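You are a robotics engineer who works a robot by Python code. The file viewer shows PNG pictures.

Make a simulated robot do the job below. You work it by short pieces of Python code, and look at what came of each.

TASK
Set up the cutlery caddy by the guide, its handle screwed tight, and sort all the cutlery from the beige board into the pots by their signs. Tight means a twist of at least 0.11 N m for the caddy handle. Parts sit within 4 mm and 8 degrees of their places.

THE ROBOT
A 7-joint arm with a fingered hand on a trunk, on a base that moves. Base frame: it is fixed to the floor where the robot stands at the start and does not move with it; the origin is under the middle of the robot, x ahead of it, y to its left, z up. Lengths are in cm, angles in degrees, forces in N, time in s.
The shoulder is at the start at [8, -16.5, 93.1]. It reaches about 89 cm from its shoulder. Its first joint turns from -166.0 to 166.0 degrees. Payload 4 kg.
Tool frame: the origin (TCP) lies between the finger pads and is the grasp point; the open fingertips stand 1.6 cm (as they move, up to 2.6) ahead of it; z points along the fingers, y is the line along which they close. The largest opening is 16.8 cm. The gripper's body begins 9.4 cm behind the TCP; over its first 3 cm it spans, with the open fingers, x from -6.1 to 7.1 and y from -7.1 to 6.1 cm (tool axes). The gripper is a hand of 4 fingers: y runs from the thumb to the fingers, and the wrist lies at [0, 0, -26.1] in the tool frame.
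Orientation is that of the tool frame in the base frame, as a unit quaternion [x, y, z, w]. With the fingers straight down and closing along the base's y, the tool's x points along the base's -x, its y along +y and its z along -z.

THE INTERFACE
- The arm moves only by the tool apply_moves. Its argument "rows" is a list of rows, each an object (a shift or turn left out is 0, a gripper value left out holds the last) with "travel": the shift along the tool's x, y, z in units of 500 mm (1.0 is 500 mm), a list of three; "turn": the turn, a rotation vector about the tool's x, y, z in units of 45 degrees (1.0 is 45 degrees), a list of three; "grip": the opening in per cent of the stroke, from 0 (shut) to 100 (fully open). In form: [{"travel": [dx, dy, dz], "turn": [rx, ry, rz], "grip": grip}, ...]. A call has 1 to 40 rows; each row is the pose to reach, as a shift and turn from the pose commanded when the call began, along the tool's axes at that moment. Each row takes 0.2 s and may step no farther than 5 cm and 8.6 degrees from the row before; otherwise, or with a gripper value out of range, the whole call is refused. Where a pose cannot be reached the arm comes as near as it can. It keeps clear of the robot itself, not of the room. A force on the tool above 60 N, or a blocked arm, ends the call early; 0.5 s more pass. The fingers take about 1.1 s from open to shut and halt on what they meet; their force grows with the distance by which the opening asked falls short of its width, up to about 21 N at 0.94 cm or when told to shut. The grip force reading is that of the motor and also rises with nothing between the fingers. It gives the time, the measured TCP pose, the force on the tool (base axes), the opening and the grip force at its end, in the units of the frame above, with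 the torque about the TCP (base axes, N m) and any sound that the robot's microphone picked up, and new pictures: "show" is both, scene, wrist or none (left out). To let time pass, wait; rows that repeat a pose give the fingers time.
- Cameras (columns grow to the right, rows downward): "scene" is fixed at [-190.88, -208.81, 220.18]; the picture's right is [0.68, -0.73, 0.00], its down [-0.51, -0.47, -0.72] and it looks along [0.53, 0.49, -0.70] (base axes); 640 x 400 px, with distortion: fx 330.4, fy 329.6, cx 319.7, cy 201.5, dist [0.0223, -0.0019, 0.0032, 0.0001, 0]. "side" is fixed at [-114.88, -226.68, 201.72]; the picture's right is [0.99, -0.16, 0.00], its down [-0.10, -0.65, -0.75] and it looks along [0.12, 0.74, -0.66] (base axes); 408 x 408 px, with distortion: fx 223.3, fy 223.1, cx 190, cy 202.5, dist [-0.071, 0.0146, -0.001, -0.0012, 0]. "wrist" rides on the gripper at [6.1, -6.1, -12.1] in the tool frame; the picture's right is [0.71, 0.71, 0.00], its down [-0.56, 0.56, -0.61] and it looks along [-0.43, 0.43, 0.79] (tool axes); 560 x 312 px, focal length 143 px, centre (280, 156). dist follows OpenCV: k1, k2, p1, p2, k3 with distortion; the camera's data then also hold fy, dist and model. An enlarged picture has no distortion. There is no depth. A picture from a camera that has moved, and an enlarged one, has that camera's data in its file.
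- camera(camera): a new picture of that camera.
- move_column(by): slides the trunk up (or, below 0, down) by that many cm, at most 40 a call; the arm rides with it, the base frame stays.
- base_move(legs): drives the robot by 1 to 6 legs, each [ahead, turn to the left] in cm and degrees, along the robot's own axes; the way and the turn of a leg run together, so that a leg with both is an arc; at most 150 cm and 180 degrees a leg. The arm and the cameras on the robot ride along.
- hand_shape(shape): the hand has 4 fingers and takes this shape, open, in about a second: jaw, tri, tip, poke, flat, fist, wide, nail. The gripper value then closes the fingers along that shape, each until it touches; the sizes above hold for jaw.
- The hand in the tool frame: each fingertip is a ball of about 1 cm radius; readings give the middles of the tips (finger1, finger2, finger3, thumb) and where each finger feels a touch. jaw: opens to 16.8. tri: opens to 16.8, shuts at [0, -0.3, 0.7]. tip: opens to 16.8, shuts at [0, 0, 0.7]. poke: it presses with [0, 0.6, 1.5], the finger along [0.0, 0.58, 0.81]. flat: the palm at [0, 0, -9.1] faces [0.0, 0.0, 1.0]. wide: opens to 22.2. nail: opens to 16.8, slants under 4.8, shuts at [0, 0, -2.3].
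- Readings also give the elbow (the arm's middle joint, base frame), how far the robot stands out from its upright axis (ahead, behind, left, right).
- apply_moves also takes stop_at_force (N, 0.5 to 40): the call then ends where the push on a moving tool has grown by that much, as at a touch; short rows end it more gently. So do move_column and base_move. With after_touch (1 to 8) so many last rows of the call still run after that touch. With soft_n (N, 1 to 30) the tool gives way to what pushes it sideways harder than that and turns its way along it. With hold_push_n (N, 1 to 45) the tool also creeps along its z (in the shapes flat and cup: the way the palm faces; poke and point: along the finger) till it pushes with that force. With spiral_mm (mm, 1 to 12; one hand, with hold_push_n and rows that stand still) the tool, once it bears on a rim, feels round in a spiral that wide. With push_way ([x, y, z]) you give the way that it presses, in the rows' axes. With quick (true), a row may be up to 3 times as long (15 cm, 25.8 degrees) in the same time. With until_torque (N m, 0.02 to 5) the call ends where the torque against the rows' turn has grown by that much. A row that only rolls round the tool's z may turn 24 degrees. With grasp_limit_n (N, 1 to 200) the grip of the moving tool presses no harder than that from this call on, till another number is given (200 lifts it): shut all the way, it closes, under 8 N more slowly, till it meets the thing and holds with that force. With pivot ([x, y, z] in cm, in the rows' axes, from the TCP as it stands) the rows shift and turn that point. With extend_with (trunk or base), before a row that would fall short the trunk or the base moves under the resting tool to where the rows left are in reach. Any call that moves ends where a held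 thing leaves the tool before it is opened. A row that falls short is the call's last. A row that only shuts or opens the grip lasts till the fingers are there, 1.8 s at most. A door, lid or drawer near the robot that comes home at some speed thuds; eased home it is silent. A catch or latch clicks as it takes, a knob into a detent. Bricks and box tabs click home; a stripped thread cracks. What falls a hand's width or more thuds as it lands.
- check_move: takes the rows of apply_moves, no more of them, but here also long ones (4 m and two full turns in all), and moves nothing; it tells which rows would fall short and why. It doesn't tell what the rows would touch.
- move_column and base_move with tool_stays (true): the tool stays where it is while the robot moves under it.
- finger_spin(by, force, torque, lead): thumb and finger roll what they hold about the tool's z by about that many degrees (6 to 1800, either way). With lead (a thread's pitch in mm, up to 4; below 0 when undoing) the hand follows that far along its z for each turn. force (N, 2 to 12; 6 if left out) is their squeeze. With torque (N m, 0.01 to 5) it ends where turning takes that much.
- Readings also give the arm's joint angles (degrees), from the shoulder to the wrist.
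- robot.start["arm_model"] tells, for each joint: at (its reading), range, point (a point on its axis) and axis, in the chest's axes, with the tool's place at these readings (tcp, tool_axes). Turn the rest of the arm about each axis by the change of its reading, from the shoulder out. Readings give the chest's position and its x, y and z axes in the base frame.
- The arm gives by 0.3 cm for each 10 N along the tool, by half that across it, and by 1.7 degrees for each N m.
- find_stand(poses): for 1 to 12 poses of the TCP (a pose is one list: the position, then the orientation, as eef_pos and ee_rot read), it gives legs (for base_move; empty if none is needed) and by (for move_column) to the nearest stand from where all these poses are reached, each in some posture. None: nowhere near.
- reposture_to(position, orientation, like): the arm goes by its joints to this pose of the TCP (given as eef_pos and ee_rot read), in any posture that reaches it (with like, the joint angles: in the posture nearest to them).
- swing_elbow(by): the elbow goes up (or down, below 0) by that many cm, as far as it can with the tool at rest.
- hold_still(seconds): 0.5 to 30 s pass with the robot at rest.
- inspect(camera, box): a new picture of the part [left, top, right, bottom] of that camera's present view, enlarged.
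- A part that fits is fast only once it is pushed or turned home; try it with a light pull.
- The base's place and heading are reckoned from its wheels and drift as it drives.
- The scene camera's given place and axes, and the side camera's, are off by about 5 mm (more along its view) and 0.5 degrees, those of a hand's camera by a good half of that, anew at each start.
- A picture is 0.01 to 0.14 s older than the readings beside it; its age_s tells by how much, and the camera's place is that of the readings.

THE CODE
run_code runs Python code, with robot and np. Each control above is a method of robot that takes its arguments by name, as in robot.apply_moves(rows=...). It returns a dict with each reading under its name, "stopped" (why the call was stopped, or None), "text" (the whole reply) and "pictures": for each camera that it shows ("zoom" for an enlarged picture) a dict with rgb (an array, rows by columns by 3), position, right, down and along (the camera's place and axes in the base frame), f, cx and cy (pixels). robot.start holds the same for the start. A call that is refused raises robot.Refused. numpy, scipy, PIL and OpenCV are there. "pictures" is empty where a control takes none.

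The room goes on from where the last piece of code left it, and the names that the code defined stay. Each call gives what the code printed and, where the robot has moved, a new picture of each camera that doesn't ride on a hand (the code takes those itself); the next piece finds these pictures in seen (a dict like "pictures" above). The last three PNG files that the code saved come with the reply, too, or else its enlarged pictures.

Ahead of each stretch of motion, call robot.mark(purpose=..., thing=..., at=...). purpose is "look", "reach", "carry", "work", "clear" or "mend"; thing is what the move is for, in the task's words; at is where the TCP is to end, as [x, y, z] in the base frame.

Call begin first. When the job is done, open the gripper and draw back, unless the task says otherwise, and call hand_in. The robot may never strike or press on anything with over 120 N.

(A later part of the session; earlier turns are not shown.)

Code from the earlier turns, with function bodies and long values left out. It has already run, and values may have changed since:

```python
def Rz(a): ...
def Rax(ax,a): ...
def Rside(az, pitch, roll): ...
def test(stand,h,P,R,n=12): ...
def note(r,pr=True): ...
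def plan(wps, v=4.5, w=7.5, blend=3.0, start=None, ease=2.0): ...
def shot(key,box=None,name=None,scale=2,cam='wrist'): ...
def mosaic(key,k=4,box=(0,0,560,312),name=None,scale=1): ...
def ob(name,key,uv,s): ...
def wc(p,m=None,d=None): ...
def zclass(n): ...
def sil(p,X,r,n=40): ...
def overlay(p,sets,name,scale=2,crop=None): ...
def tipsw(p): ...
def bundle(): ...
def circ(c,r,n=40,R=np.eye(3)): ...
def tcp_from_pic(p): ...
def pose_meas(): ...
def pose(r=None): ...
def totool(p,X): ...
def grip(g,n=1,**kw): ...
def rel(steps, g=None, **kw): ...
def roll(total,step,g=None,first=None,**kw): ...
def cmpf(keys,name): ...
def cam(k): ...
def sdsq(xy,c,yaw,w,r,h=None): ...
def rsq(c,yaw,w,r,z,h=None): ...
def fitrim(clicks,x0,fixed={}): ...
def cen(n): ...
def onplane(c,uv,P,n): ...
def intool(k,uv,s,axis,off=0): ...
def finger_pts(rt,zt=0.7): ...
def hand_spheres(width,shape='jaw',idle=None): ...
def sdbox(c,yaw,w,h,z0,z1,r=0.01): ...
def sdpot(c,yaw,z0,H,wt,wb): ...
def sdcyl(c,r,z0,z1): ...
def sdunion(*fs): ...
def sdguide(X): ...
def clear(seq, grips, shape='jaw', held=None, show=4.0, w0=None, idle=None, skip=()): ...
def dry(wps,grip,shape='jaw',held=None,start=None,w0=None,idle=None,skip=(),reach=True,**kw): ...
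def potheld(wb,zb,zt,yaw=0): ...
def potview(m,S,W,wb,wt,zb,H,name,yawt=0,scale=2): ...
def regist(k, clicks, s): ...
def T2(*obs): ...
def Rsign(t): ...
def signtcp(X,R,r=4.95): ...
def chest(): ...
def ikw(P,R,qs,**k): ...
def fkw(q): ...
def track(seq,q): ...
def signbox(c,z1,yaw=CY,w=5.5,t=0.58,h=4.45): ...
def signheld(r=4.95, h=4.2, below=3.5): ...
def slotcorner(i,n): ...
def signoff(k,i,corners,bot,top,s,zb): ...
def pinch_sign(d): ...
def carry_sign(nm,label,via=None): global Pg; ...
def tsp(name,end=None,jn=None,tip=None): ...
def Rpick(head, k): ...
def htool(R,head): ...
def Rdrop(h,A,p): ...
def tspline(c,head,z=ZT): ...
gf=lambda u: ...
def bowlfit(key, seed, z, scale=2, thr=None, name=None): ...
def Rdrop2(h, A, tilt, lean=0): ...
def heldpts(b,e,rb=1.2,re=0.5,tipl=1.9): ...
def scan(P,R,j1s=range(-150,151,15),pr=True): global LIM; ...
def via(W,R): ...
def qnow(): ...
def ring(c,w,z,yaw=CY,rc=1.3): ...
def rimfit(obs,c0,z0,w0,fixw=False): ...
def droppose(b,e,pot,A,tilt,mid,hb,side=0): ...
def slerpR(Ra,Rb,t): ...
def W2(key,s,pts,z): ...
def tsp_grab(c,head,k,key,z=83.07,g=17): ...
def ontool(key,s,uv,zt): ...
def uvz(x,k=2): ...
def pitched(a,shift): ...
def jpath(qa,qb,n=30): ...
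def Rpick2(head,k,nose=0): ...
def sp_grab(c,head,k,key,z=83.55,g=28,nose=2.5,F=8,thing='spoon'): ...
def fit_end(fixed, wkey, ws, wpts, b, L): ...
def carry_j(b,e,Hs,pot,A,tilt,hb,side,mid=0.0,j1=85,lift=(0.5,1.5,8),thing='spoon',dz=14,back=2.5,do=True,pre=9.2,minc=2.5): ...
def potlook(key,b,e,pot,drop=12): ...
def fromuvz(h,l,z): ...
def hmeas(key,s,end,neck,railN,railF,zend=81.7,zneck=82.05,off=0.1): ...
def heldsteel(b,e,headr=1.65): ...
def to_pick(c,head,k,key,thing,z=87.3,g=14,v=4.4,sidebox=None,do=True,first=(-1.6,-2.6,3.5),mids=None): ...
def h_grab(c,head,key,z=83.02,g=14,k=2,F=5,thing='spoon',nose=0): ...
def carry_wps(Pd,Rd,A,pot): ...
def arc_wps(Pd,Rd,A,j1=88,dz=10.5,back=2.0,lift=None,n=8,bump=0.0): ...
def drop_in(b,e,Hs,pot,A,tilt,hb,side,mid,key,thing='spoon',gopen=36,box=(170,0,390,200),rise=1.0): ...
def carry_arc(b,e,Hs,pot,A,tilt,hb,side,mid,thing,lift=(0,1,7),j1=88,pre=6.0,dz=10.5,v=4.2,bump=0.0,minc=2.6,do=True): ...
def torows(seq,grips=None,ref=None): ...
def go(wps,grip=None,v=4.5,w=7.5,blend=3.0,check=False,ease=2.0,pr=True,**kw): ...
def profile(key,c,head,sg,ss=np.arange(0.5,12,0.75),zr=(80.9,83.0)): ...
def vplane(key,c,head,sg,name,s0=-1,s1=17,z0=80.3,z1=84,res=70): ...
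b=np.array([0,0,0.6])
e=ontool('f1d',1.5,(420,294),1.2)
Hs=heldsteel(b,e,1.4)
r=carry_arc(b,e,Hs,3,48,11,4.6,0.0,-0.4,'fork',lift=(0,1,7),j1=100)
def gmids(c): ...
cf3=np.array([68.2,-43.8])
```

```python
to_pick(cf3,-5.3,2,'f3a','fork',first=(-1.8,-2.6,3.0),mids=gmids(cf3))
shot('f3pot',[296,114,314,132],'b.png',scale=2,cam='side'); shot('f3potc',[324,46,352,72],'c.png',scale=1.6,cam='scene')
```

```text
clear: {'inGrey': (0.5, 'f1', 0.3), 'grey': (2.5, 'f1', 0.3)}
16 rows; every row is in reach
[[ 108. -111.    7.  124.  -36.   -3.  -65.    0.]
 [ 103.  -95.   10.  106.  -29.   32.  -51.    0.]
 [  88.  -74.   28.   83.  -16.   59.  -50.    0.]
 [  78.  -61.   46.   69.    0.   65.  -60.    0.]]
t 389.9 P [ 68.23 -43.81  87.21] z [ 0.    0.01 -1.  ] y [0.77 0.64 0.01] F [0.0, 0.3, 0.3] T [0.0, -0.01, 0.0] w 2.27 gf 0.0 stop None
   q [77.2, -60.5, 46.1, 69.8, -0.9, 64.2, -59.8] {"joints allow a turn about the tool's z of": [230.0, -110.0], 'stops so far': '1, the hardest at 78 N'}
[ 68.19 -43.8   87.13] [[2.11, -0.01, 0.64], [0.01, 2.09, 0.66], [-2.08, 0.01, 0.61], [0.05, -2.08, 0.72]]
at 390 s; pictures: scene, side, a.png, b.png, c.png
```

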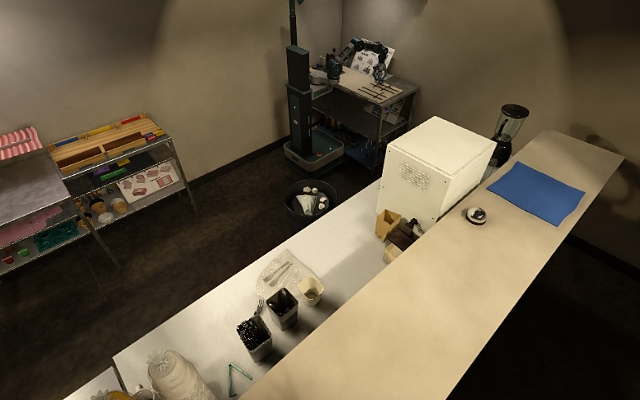

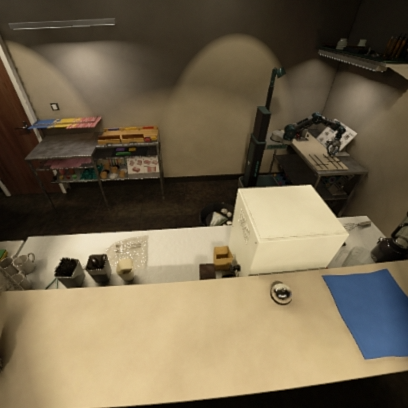

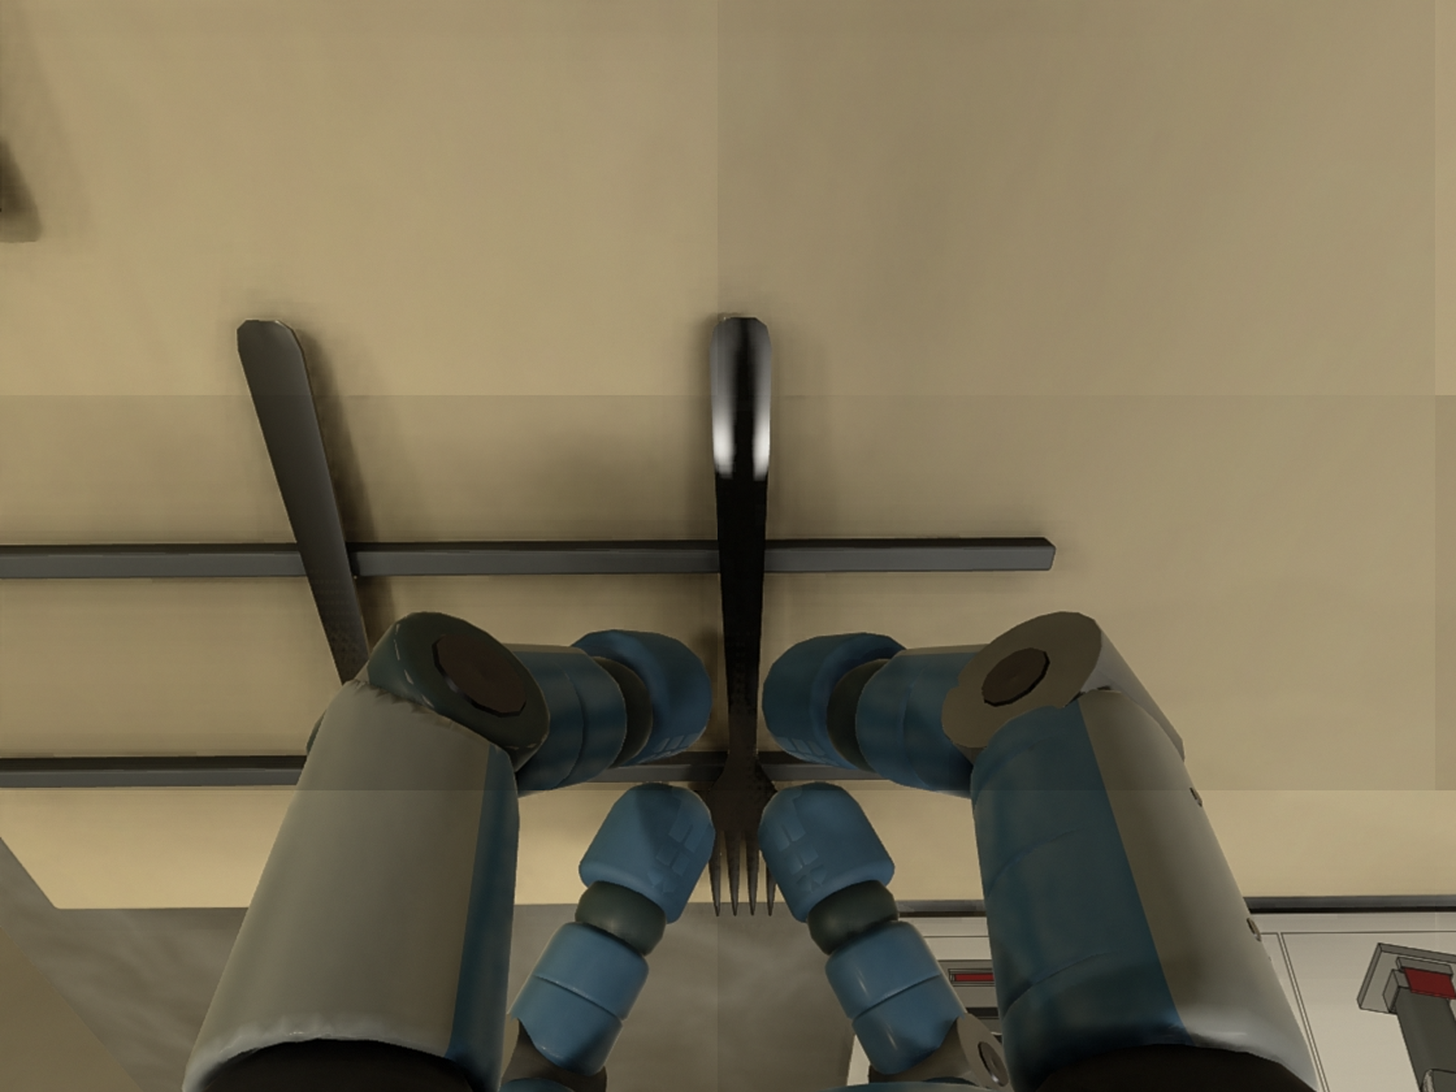

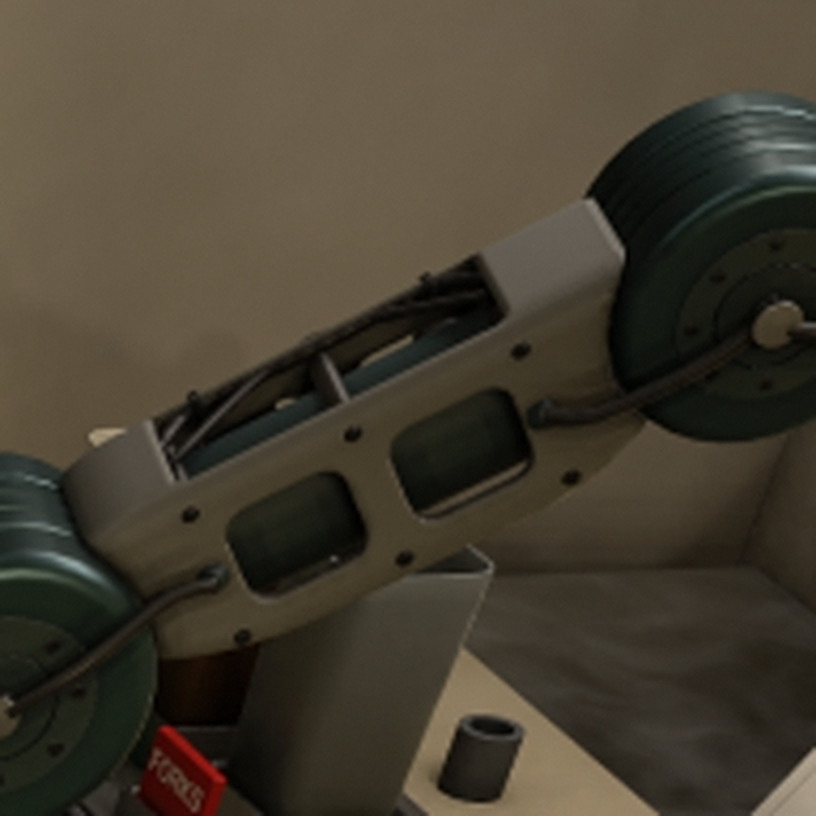

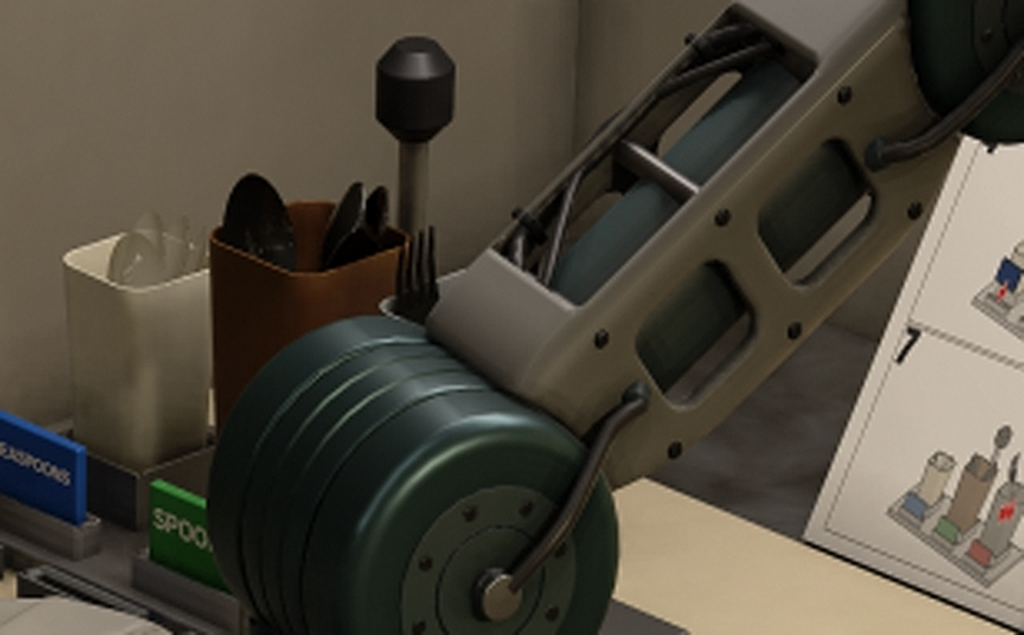

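```python
c,head,sg=hmeas('f3a',1.3,(741,318),(742,730),(742,560),(742,772),zend=81.55,zneck=82.1,off=0)
r=h_grab(c,head,'f3d',k=2,thing='fork',z=83.01)
```

```text
end [ 60.63 -43.04  81.55] neck s 9.05 rails 4.74 10.76 grasp s 7.75 head -4.2
t 391.8 P [ 68.22 -43.63  83.05] z [-0.01  0.   -1.  ] y [ 0.76  0.65 -0.  ] F [0.3, -0.1, -0.1] T [-0.04, -0.01, 0.0] w 2.27 gf 0.0 stop None
   q [78.0, -62.0, 50.8, 70.0, 0.2, 59.5, -60.6] {"joints allow a turn about the tool's z of": [230.0, -110.0], 'stops so far': '1, the hardest at 78 N'}
[ 68.2  -43.56  82.99] [ 68.35 -43.61  83.01] [[2.11, -0.01, 0.64], [0.01, 2.09, 0.66], [-2.08, 0.01, 0.61], [0.05, -2.08, 0.72]] None
t 393.0 P [ 68.46 -43.72  83.2 ] z [-0.01  0.   -1.  ] y [ 0.76  0.65 -0.  ] F [0.0, 0.7, -0.1] T [0.04, 0.01, 0.01] w 1.43 gf 5.0 stop None
   q [77.7, -61.7, 50.9, 69.7, 0.2, 59.7, -60.5] {'mean force': [-0.02, 0.04, -0.08], 'touch': [[1.22, -0.52, 0.72], [-0.46, 1.04, 0.61], [-1.1, 0.46, 0.63], [0.51, -1.02, 0.54]], "joints allow a turn about the tool's z of": [230.0, -110.0], 'stops so far': '1, the hardest at 78 N'}
[ 68.48 -43.7   83.13] [[1.69, -0.02, 0.6], [0.07, 1.63, 0.68], [-1.63, 0.05, 0.56], [0.06, -1.5, 0.56]] [[1.22, -0.52, 0.72], [-0.46, 1.04, 0.61], [-1.1, 0.46, 0.63], [0.51, -1.02, 0.54]]
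at 393 s; pictures: scene, side, a.png
```

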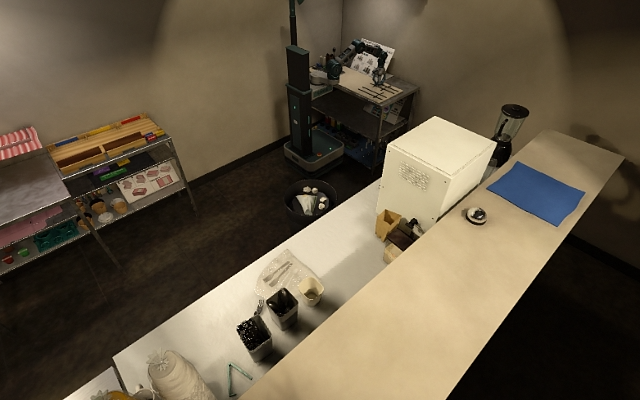

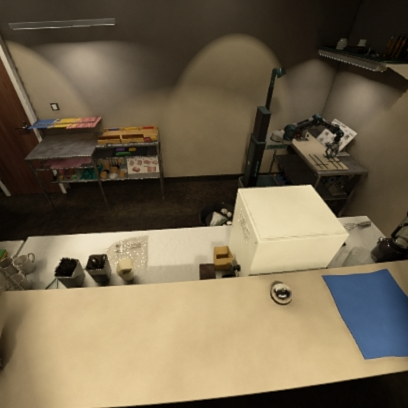

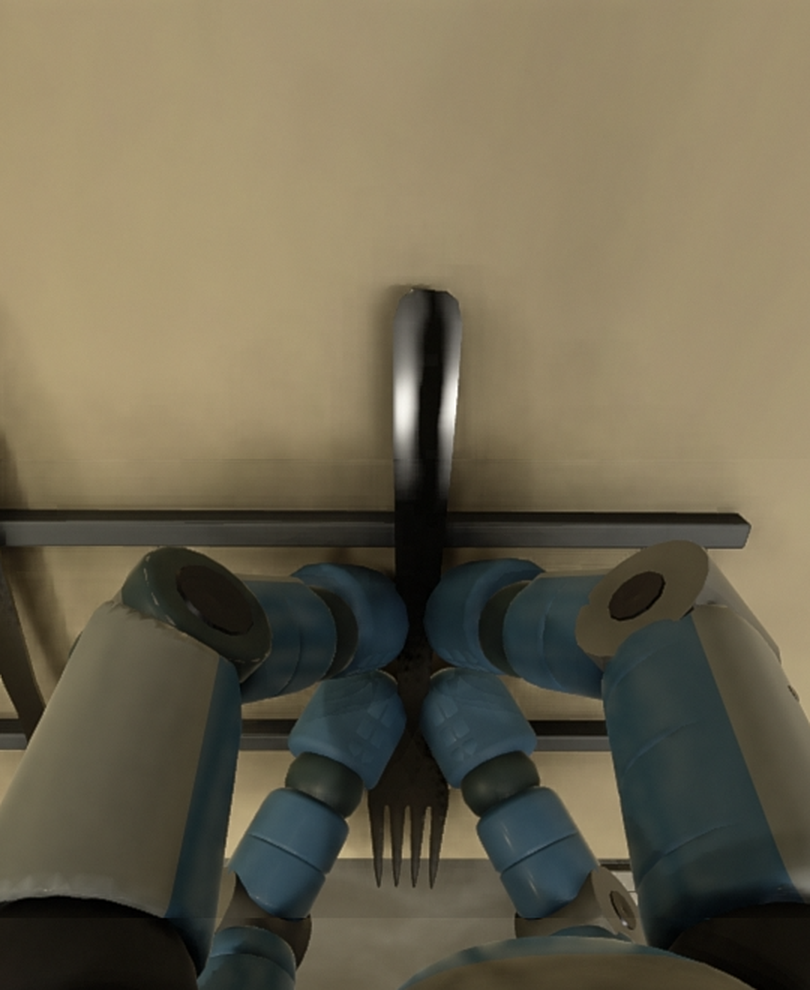

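```python
def tavg(n=5):
    Ts=[];Fs=[]
    for i in range(n):
        r=robot.hold_still(seconds=0.5); Ts.append(r['touch']); Fs.append(r['fingertips'])
    Ts=np.mean(Ts,0);Fs=np.mean(Fs,0); print(np.round(np.c_[Fs,Ts,Ts[:,2]-Fs[:,2]],2)); return Ts,Fs
r=robot.camera(camera='wrist'); print([k for k in r.keys()]); print(r['text'][:600])
```

```text
['stopped', 'text', 'taken', 'pictures']
taken
at 393 s; pictures: none, as the robot has not moved
```

```python
b=np.array([0,0,0.6]); e=ontool('f3d',1.5,(429,290),1.25); print(e,uvz(e),np.linalg.norm(e-b)); Hs=heldsteel(b,e,1.4)
r=carry_arc(b,e,Hs,3,48,11,5.0,-0.3,-0.5,'fork',lift=(-0.8,1,7),j1=100,v=4.0)
if r: potlook('f3e',b,e,3)
```

```text
[ 5.56 -5.29  1.25] [7.67 0.19 1.25] 7.701975012821144
clear: {'inGrey': (1.4, 'held', 11.0), 'grey': (3.5, 'held', 11.0)}
20 [[  78.  -63.   44.   70.   -0.   66.  -60.    0.]
 [  90.  -85.   31.   86.  -15.   39.  -63.    0.]
 [ 102. -105.   20.  103.  -29.   12.  -67.    0.]
 [ 110. -121.   13.  119.  -41.  -16.  -74.    0.]
 [ 108. -120.   27.  121.  -45.  -29.  -85.    0.]]
every row is in reach
t 397.6 P [ 61.14   2.6  106.34] z [ 0.64  0.71 -0.28] y [-0.41  0.63  0.66] F [0.0, 0.4, 0.1] T [0.03, -0.01, -0.02] w 1.44 gf 4.8 stop None
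   q [108.4, -121.2, 17.3, 120.6, -40.9, -21.5, -77.0] {'touch': [[1.21, -0.52, 0.64], [-0.5, 1.04, 0.63], [-0.97, 0.47, 0.6], [0.46, -1.09, 0.64]], "joints allow a turn about the tool's z of": [250.0, -90.0], 'stops so far': '1, the hardest at 78 N'}
[[1.69, -0.02, 0.6], [0.07, 1.63, 0.68], [-1.53, -0.03, 0.64], [0.0, -1.55, 0.6]] [[1.21, -0.52, 0.64], [-0.5, 1.04, 0.63], [-0.97, 0.47, 0.6], [0.46, -1.09, 0.64]] [ 61.14   2.63 106.37] [ 61.55   2.53 100.66]
at 398 s; pictures: scene, side, a.png, b.png, c.png
```

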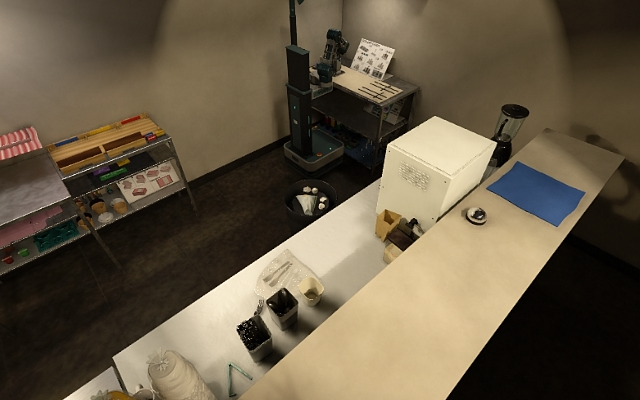

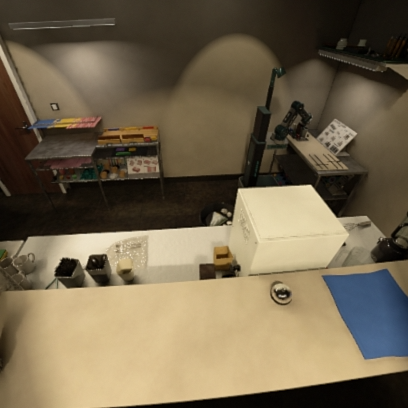

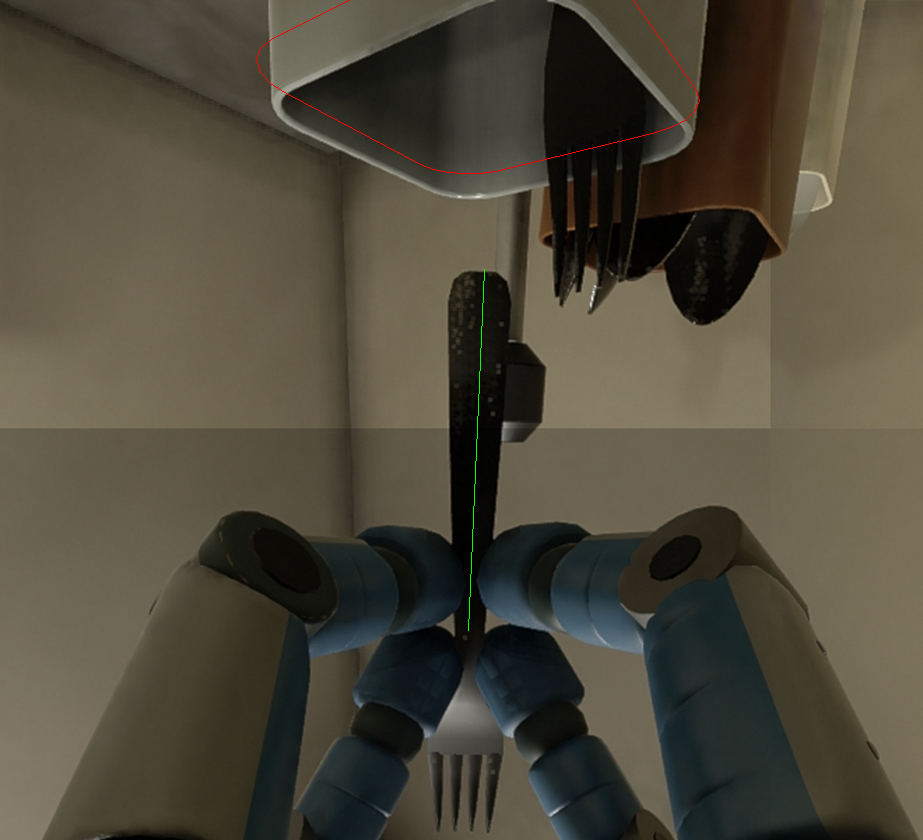

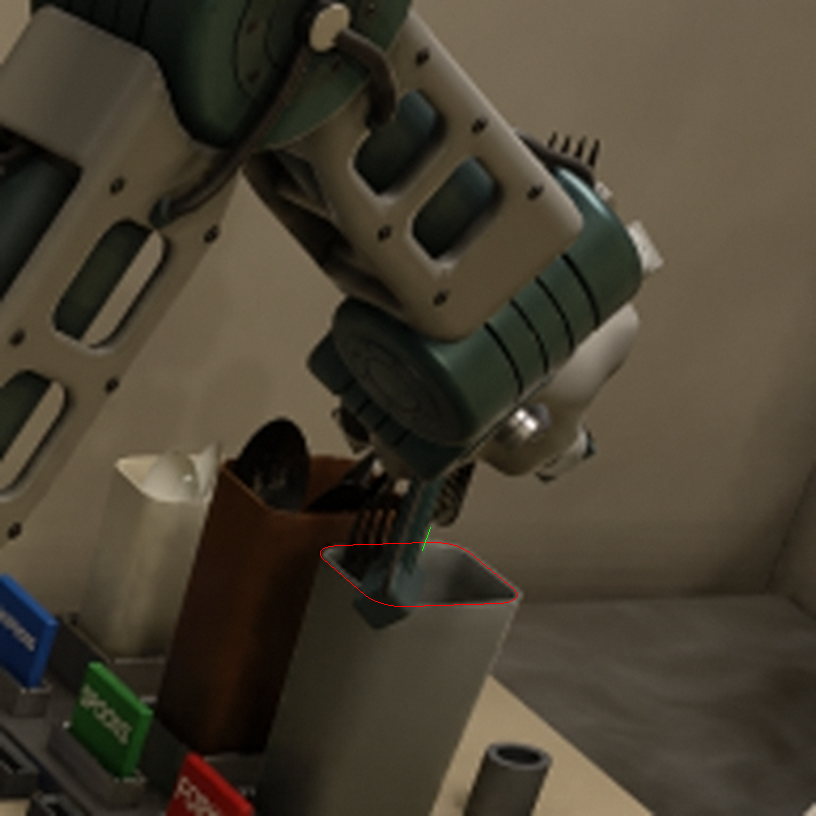

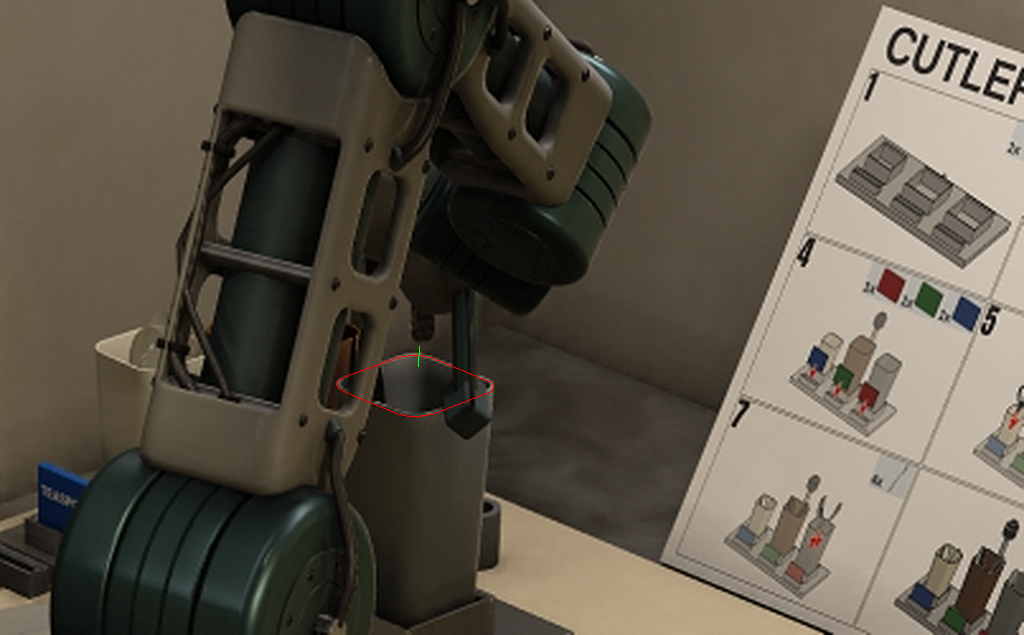

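```python
drop_in(b,e,Hs,3,48,11,5.0,-0.35,-0.55,'f3f',thing='fork')
```

```text
clear: {'grey': (1.9, 'f1', 1.0)}
end [[-0.8, -1.2, 1.7], [-0.7, -1.2, 0.3], [-0.6, -1.2, -1.1], [-0.5, -1.2, -2.1], [-0.5, -1.2, -2.6]]
t 399.3 P [ 61.79   2.41 100.71] z [ 0.64  0.71 -0.28] y [-0.41  0.63  0.66] F [0.5, 0.1, 0.0] T [-0.01, 0.0, 0.0] w 1.26 gf 5.5 stop None
   q [106.3, -118.6, 27.2, 122.0, -45.0, -29.5, -85.8] {'touch': [[1.19, -0.43, 0.66], [-0.52, 0.98, 0.68], [-1.01, 0.47, 0.56], [0.51, -1.11, 0.78]], "joints allow a turn about the tool's z of": [260.0, -80.0], 'stops so far': '1, the hardest at 78 N'}
[ 61.82   2.41 100.61] [ 61.56   2.46 100.66] [[1.19, -0.43, 0.66], [-0.52, 0.98, 0.68], [-1.01, 0.47, 0.56], [0.51, -1.11, 0.78]]
t 401.1 P [ 61.65   2.49 101.74] z [ 0.64  0.71 -0.28] y [-0.41  0.63  0.66] F [0.4, -0.4, -0.3] T [0.01, 0.03, -0.04] w 6.1 gf 0.2 stop None
   q [106.2, -118.7, 25.1, 122.1, -43.9, -28.2, -83.9] {"joints allow a turn about the tool's z of": [250.0, -80.0], 'heard': 'thud', 'stops so far': '1, the hardest at 78 N'}
[[3.97, -0.01, 0.67], [-0.12, 4.03, 0.68], [-3.98, 0.07, 0.62], [-0.03, -4.02, 0.7]] None None
at 401 s; pictures: scene, side, a.png, b.png
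```

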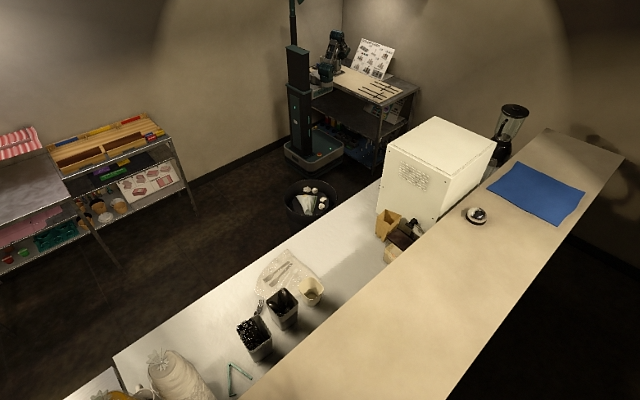

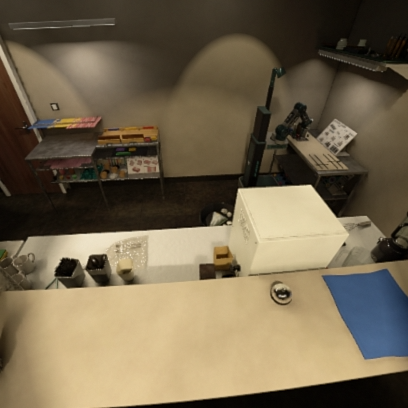

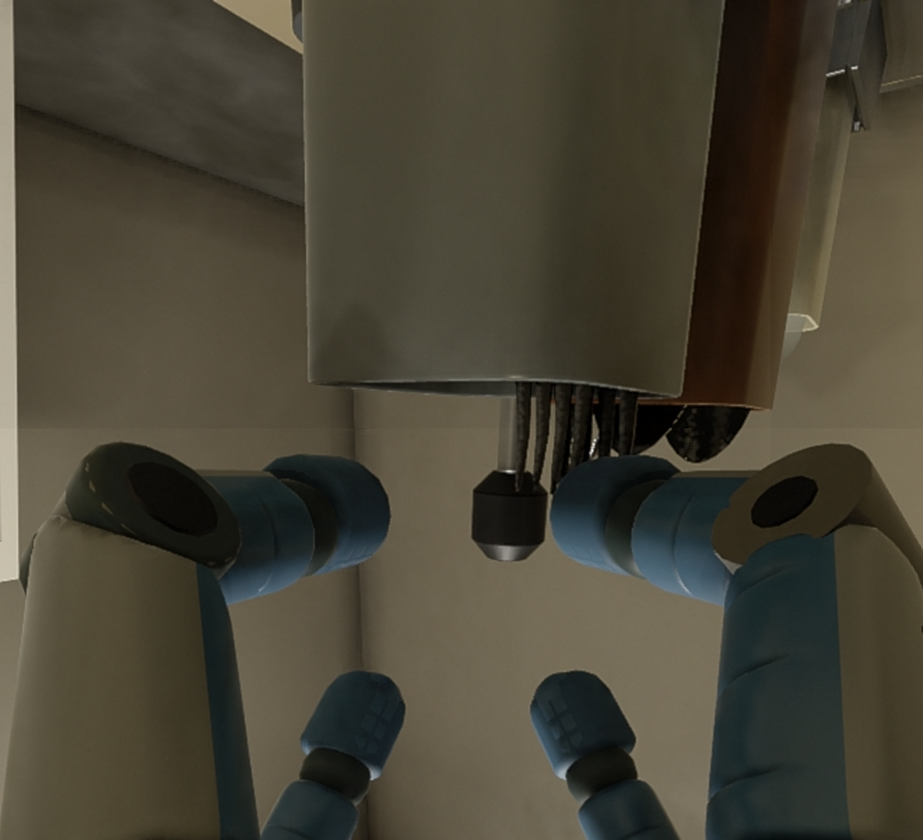

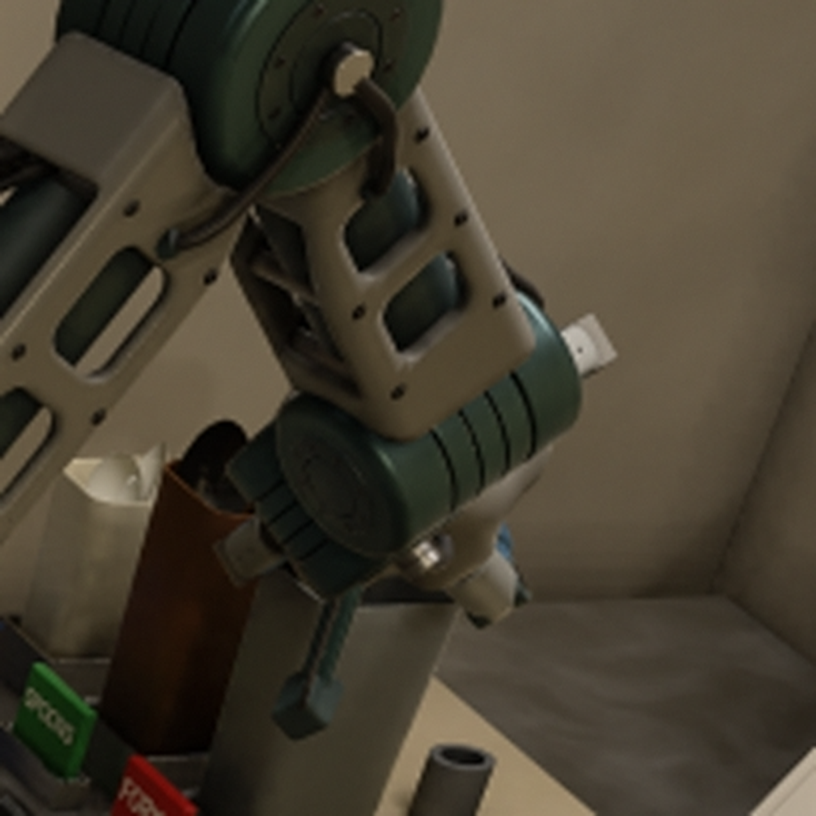

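```python
c4,h4,_=hmeas('f3a',1.3,(264,321),(350,665),(326,563),(385,772),zend=81.55,zneck=82.0,off=0); print(c4,h4)
cf4=np.array([67.45,-53.2])
to_pick(cf4,-5.5,2,'f4a','fork',first=(-1.8,-2.6,3.0),mids=gmids(cf4))
shot('f4pot',[296,114,314,132],'b.png',scale=2,cam='side'); shot('f4potc',[324,46,352,72],'c.png',scale=1.6,cam='scene')
```

```text
end [ 59.87 -52.33  81.55] neck s 7.15 rails 4.75 10.68 grasp s 7.71 head -7.7
[ 67.52 -53.37] -7.70498662689838
clear: {'inGrey': (1.1, 'f1', 0.3), 'grey': (3.1, 'f1', 0.3)}
17 rows; every row is in reach
[[ 107. -118.   22.  123.  -44.  -26.  -83.    0.]
 [ 110. -109.    7.  117.  -34.    9.  -61.    0.]
 [ 103.  -89.   16.   98.  -30.   39.  -53.    0.]
 [  87.  -65.   36.   72.  -19.   65.  -55.    0.]
 [  76.  -49.   55.   54.    0.   71.  -70.    0.]]
t 405.0 P [ 67.52 -53.19  87.16] z [-0.    0.01 -1.  ] y [0.78 0.63 0.  ] F [-0.3, -0.2, 0.3] T [0.03, 0.0, -0.03] w 2.38 gf 0.0 stop None
   q [74.0, -46.8, 54.4, 54.5, -0.9, 71.5, -69.7] {"joints allow a turn about the tool's z of": [250.0, -100.0], 'stops so far': '1, the hardest at 78 N'}
[ 67.58 -53.24  87.19] [[2.12, 0.06, 0.73], [-0.03, 2.12, 0.66], [-2.12, 0.03, 0.66], [0.05, -2.15, 0.52]]
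at 405 s; pictures: scene, side, a.png, b.png, c.png
```

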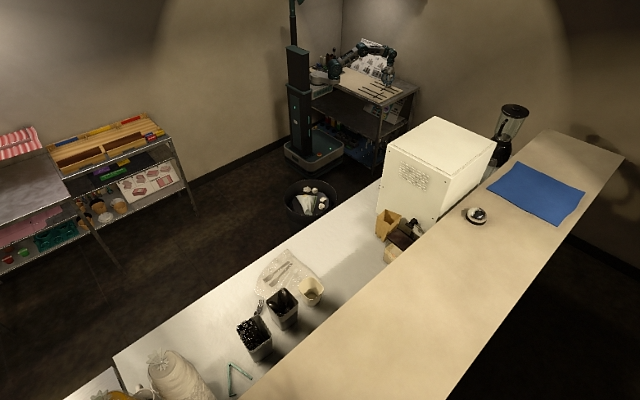

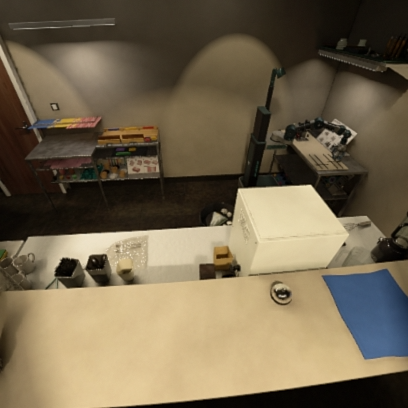

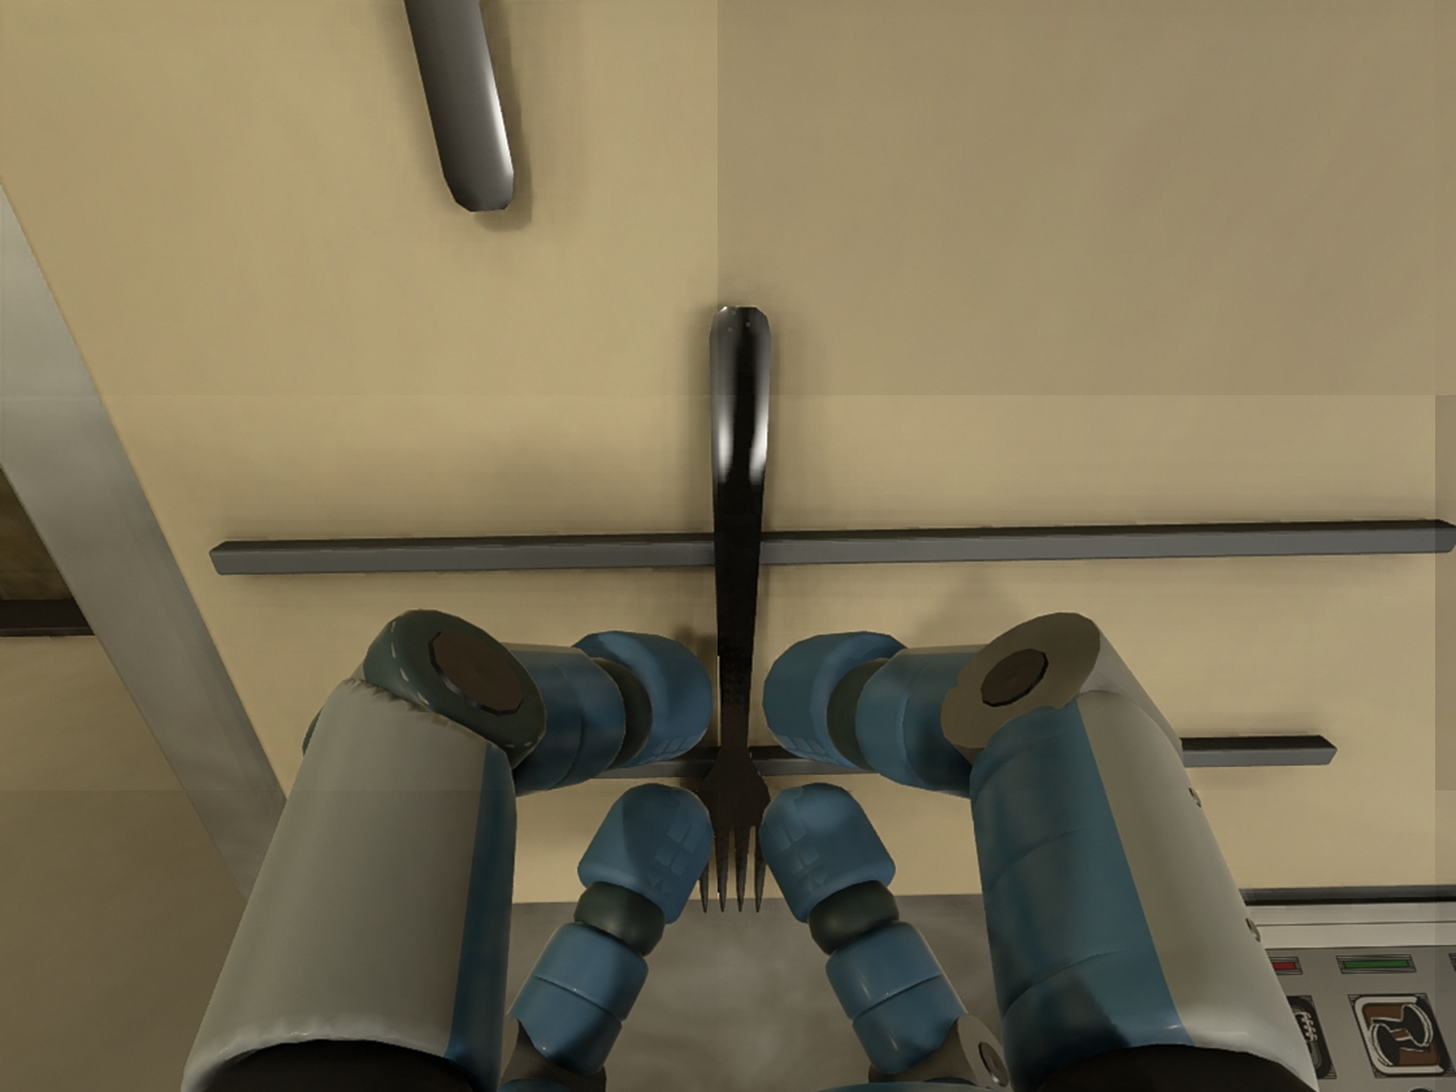

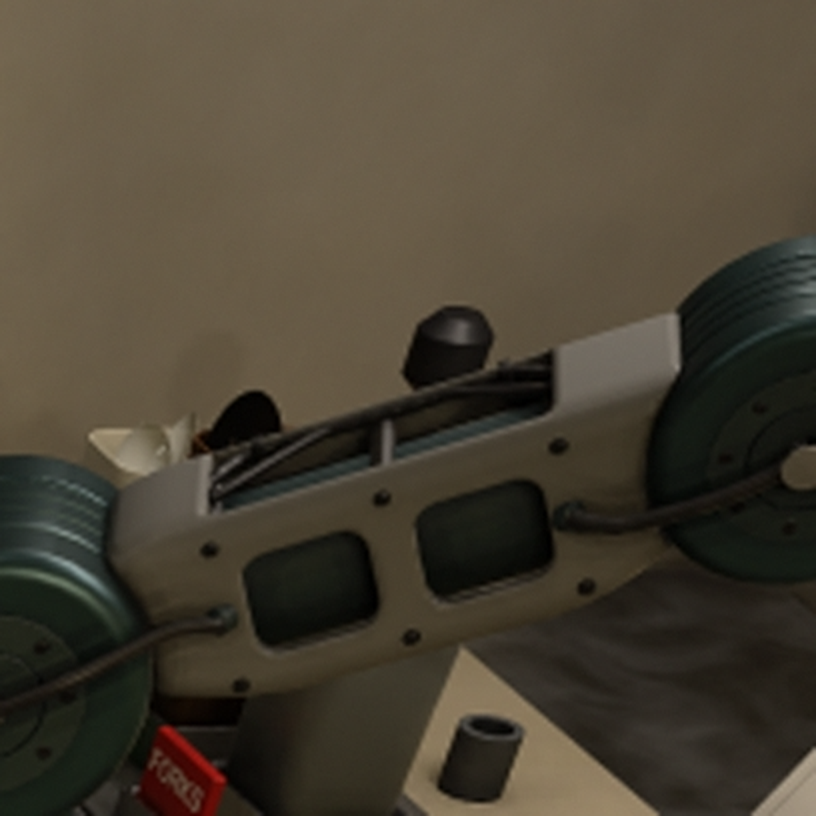

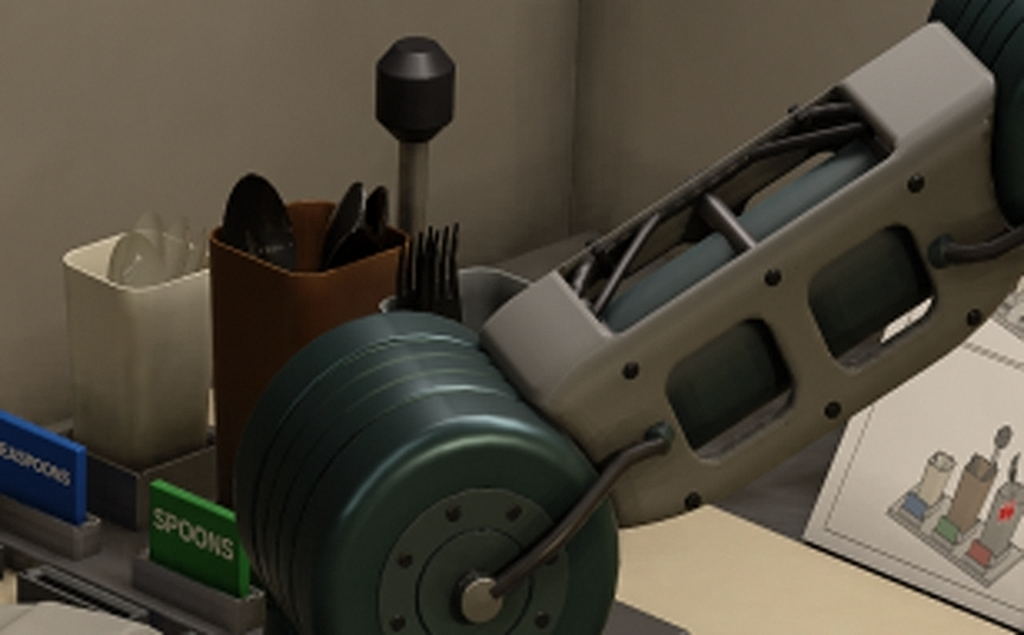

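```python
def h_grab(c,head,key,z=83.02,g=14,k=2,F=5,thing='spoon',nose=0):
    Rp=Rpick2(head,k,nose); tg=np.r_[c[:2],z]+Rz(head)[:,0]*np.sin(np.radians(nose))*0.7
    robot.mark(purpose='reach',thing=thing,at=tg.tolist())
    r=go([(tg+[0,0,2.2],Rp),(tg,Rp)],grip=g,v=1.0,blend=0.6,ease=2.0)
    P,R=pose(); print(P,tg,r['fingertips'],r.get('touch'))
    if r['stopped'] or r['force'][2]>6: return r
    d=np.clip(tg-P,-0.3,0.3); d[:2]*=0.5*(np.linalg.norm(d[:2])>0.18); d[2]=np.clip(d[2],-0.12,0.0)
    r=rel([d]*4,g=0,grasp_limit_n=F)
    print(pose()[0],r['fingertips'],r.get('touch'))
    mosaic(key,k=3,box=(190,0,370,220),name='a.png',scale=1.5); return r
c,head,sg=hmeas('f4a',1.3,(740,307),(734,725),(738,553),(734,767),zend=81.55,zneck=82.1,off=0)
r=h_grab(c,head,'f4d',k=2,thing='fork',z=83.02)
```

```text
end [ 59.88 -52.45  81.55] neck s 9.13 rails 4.78 10.82 grasp s 7.8 head -5.9
t 406.7 P [ 67.36 -53.16  82.97] z [ 0.  0. -1.] y [0.77 0.63 0.  ] F [-0.9, 0.9, 3.1] T [0.08, 0.0, 0.01] w 2.39 gf 0.0 stop None
   q [75.0, -48.0, 57.6, 57.2, -0.2, 65.1, -70.0] {'touch': [[2.2, -0.1, 1.81], [0.14, 2.25, 1.82], None, None], "joints allow a turn about the tool's z of": [250.0, -100.0], 'stops so far': '1, the hardest at 78 N'}
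[ 67.43 -53.17  82.95] [ 67.64 -53.25  83.02] [[2.12, 0.06, 0.73], [-0.03, 2.12, 0.66], [-2.12, 0.03, 0.66], [0.05, -2.15, 0.52]] [[2.2, -0.1, 1.81], [0.14, 2.25, 1.82], None, None]
t 407.9 P [ 67.75 -53.07  82.88] z [ 0.01  0.   -1.  ] y [0.77 0.64 0.01] F [1.6, 1.3, 3.9] T [0.11, -0.07, 0.0] w 1.53 gf 5.1 stop None
   q [74.7, -47.8, 57.7, 56.9, -0.7, 65.2, -69.8] {'mean force': [0.69, 2.5, 5.9], 'touch': [[1.23, -0.44, 0.62], [-0.21, 1.31, 1.16], [-1.0, 0.51, 0.52], [0.47, -1.01, 0.58]], "joints allow a turn about the tool's z of": [250.0, -100.0], 'stops so far': '1, the hardest at 78 N'}
[ 67.67 -53.11  82.86] [[1.74, -0.06, 0.61], [0.0, 1.59, 0.71], [-1.52, 0.01, 0.56], [0.01, -1.66, 0.58]] [[1.23, -0.44, 0.62], [-0.21, 1.31, 1.16], [-1.0, 0.51, 0.52], [0.47, -1.01, 0.58]]
at 408 s; pictures: scene, side, a.png
```

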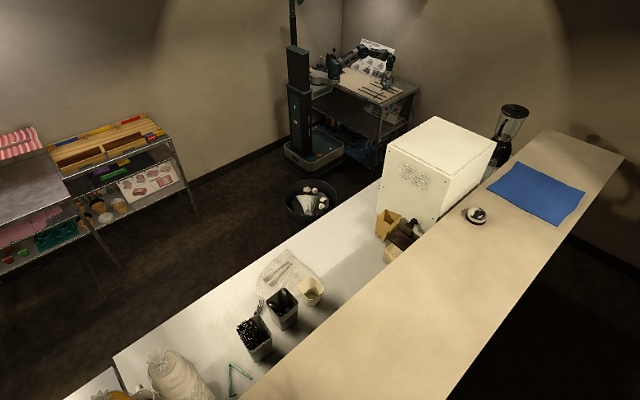

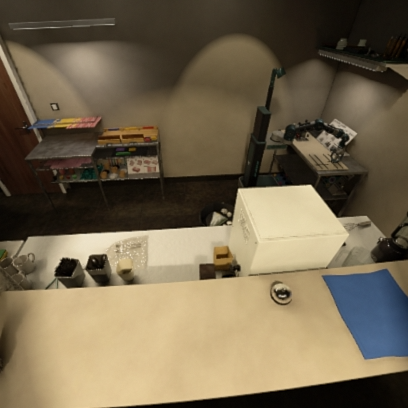

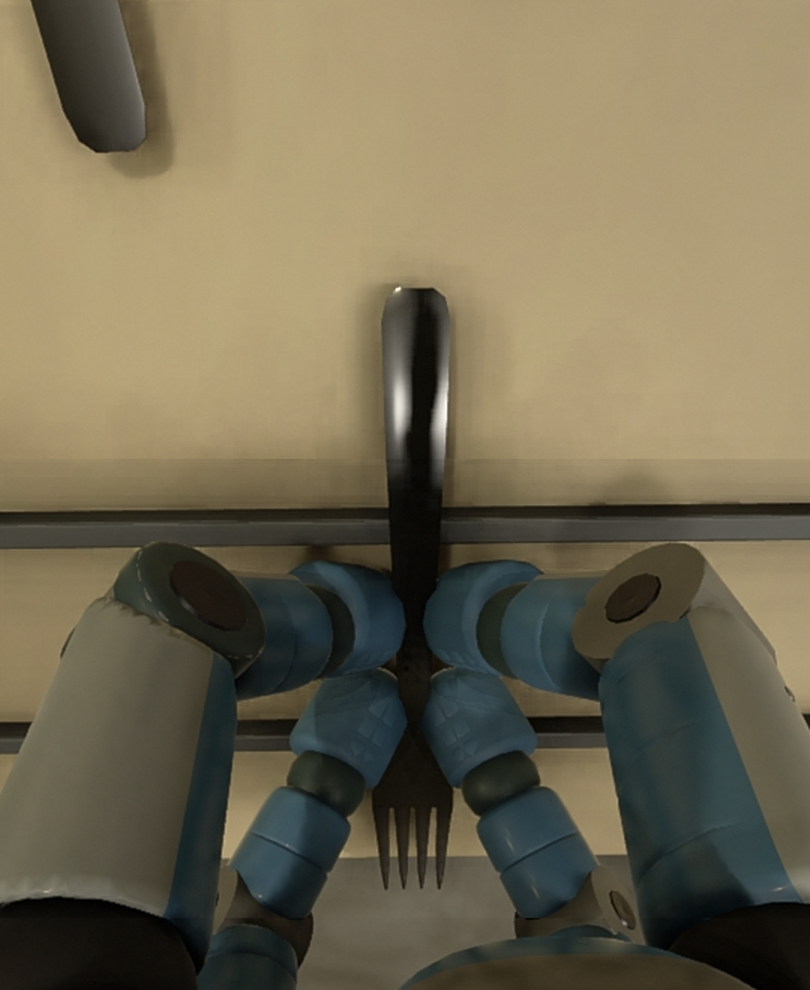

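```python
b=np.array([0,0,0.58]); e=ontool('f4d',1.5,(416,288),1.15); print(e,uvz(e),np.linalg.norm(e-b)); Hs=heldsteel(b,e,1.4)
r=carry_arc(b,e,Hs,3,46,11,4.5,-0.4,-0.5,'fork',lift=(-0.8,1,7),j1=100,v=4.0,pre=6.4)
if r: potlook('f4e',b,e,3)
```

```text
[ 5.43 -5.48  1.15] [ 7.71 -0.04  1.15] 7.729647167279642
clear: {'inGrey': (1.3, 'held', 11.0), 'grey': (3.4, 'held', 11.0), 'guide': (5.9, 'held', 4.2)}
22 [[  75.  -47.   57.   57.   -1.   66.  -70.    0.]
 [  84.  -66.   41.   70.   -9.   54.  -68.    0.]
 [  96.  -91.   30.   87.  -20.   27.  -68.    0.]
 [ 107. -111.   19.  105.  -31.    3.  -68.    0.]
 [ 112. -124.   16.  119.  -39.  -21.  -73.    0.]
 [ 111. -123.   29.  121.  -44.  -32.  -83.    0.]]
every row is in reach
t 412.8 P [ 61.89   2.64 106.28] z [ 0.67  0.69 -0.27] y [-0.37  0.63  0.68] F [0.2, 0.6, -0.3] T [0.03, -0.02, 0.02] w 1.46 gf 5.0 stop None
   q [104.6, -120.6, 15.5, 122.7, -36.0, -24.7, -72.0] {'touch': [[1.05, -0.5, 0.61], None, None, [0.45, -1.14, 0.64]], "joints allow a turn about the tool's z of": [240.0, -100.0], 'stops so far': '1, the hardest at 78 N'}
[[1.6, 0.02, 0.68], [-0.01, 1.08, 0.5], [-1.02, 0.01, 0.41], [0.01, -1.66, 0.58]] [[1.05, -0.5, 0.61], None, None, [0.45, -1.14, 0.64]] [ 61.94   2.63 106.27] [ 61.62   2.48 100.15]
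at 413 s; pictures: scene, side, a.png, b.png, c.png
```

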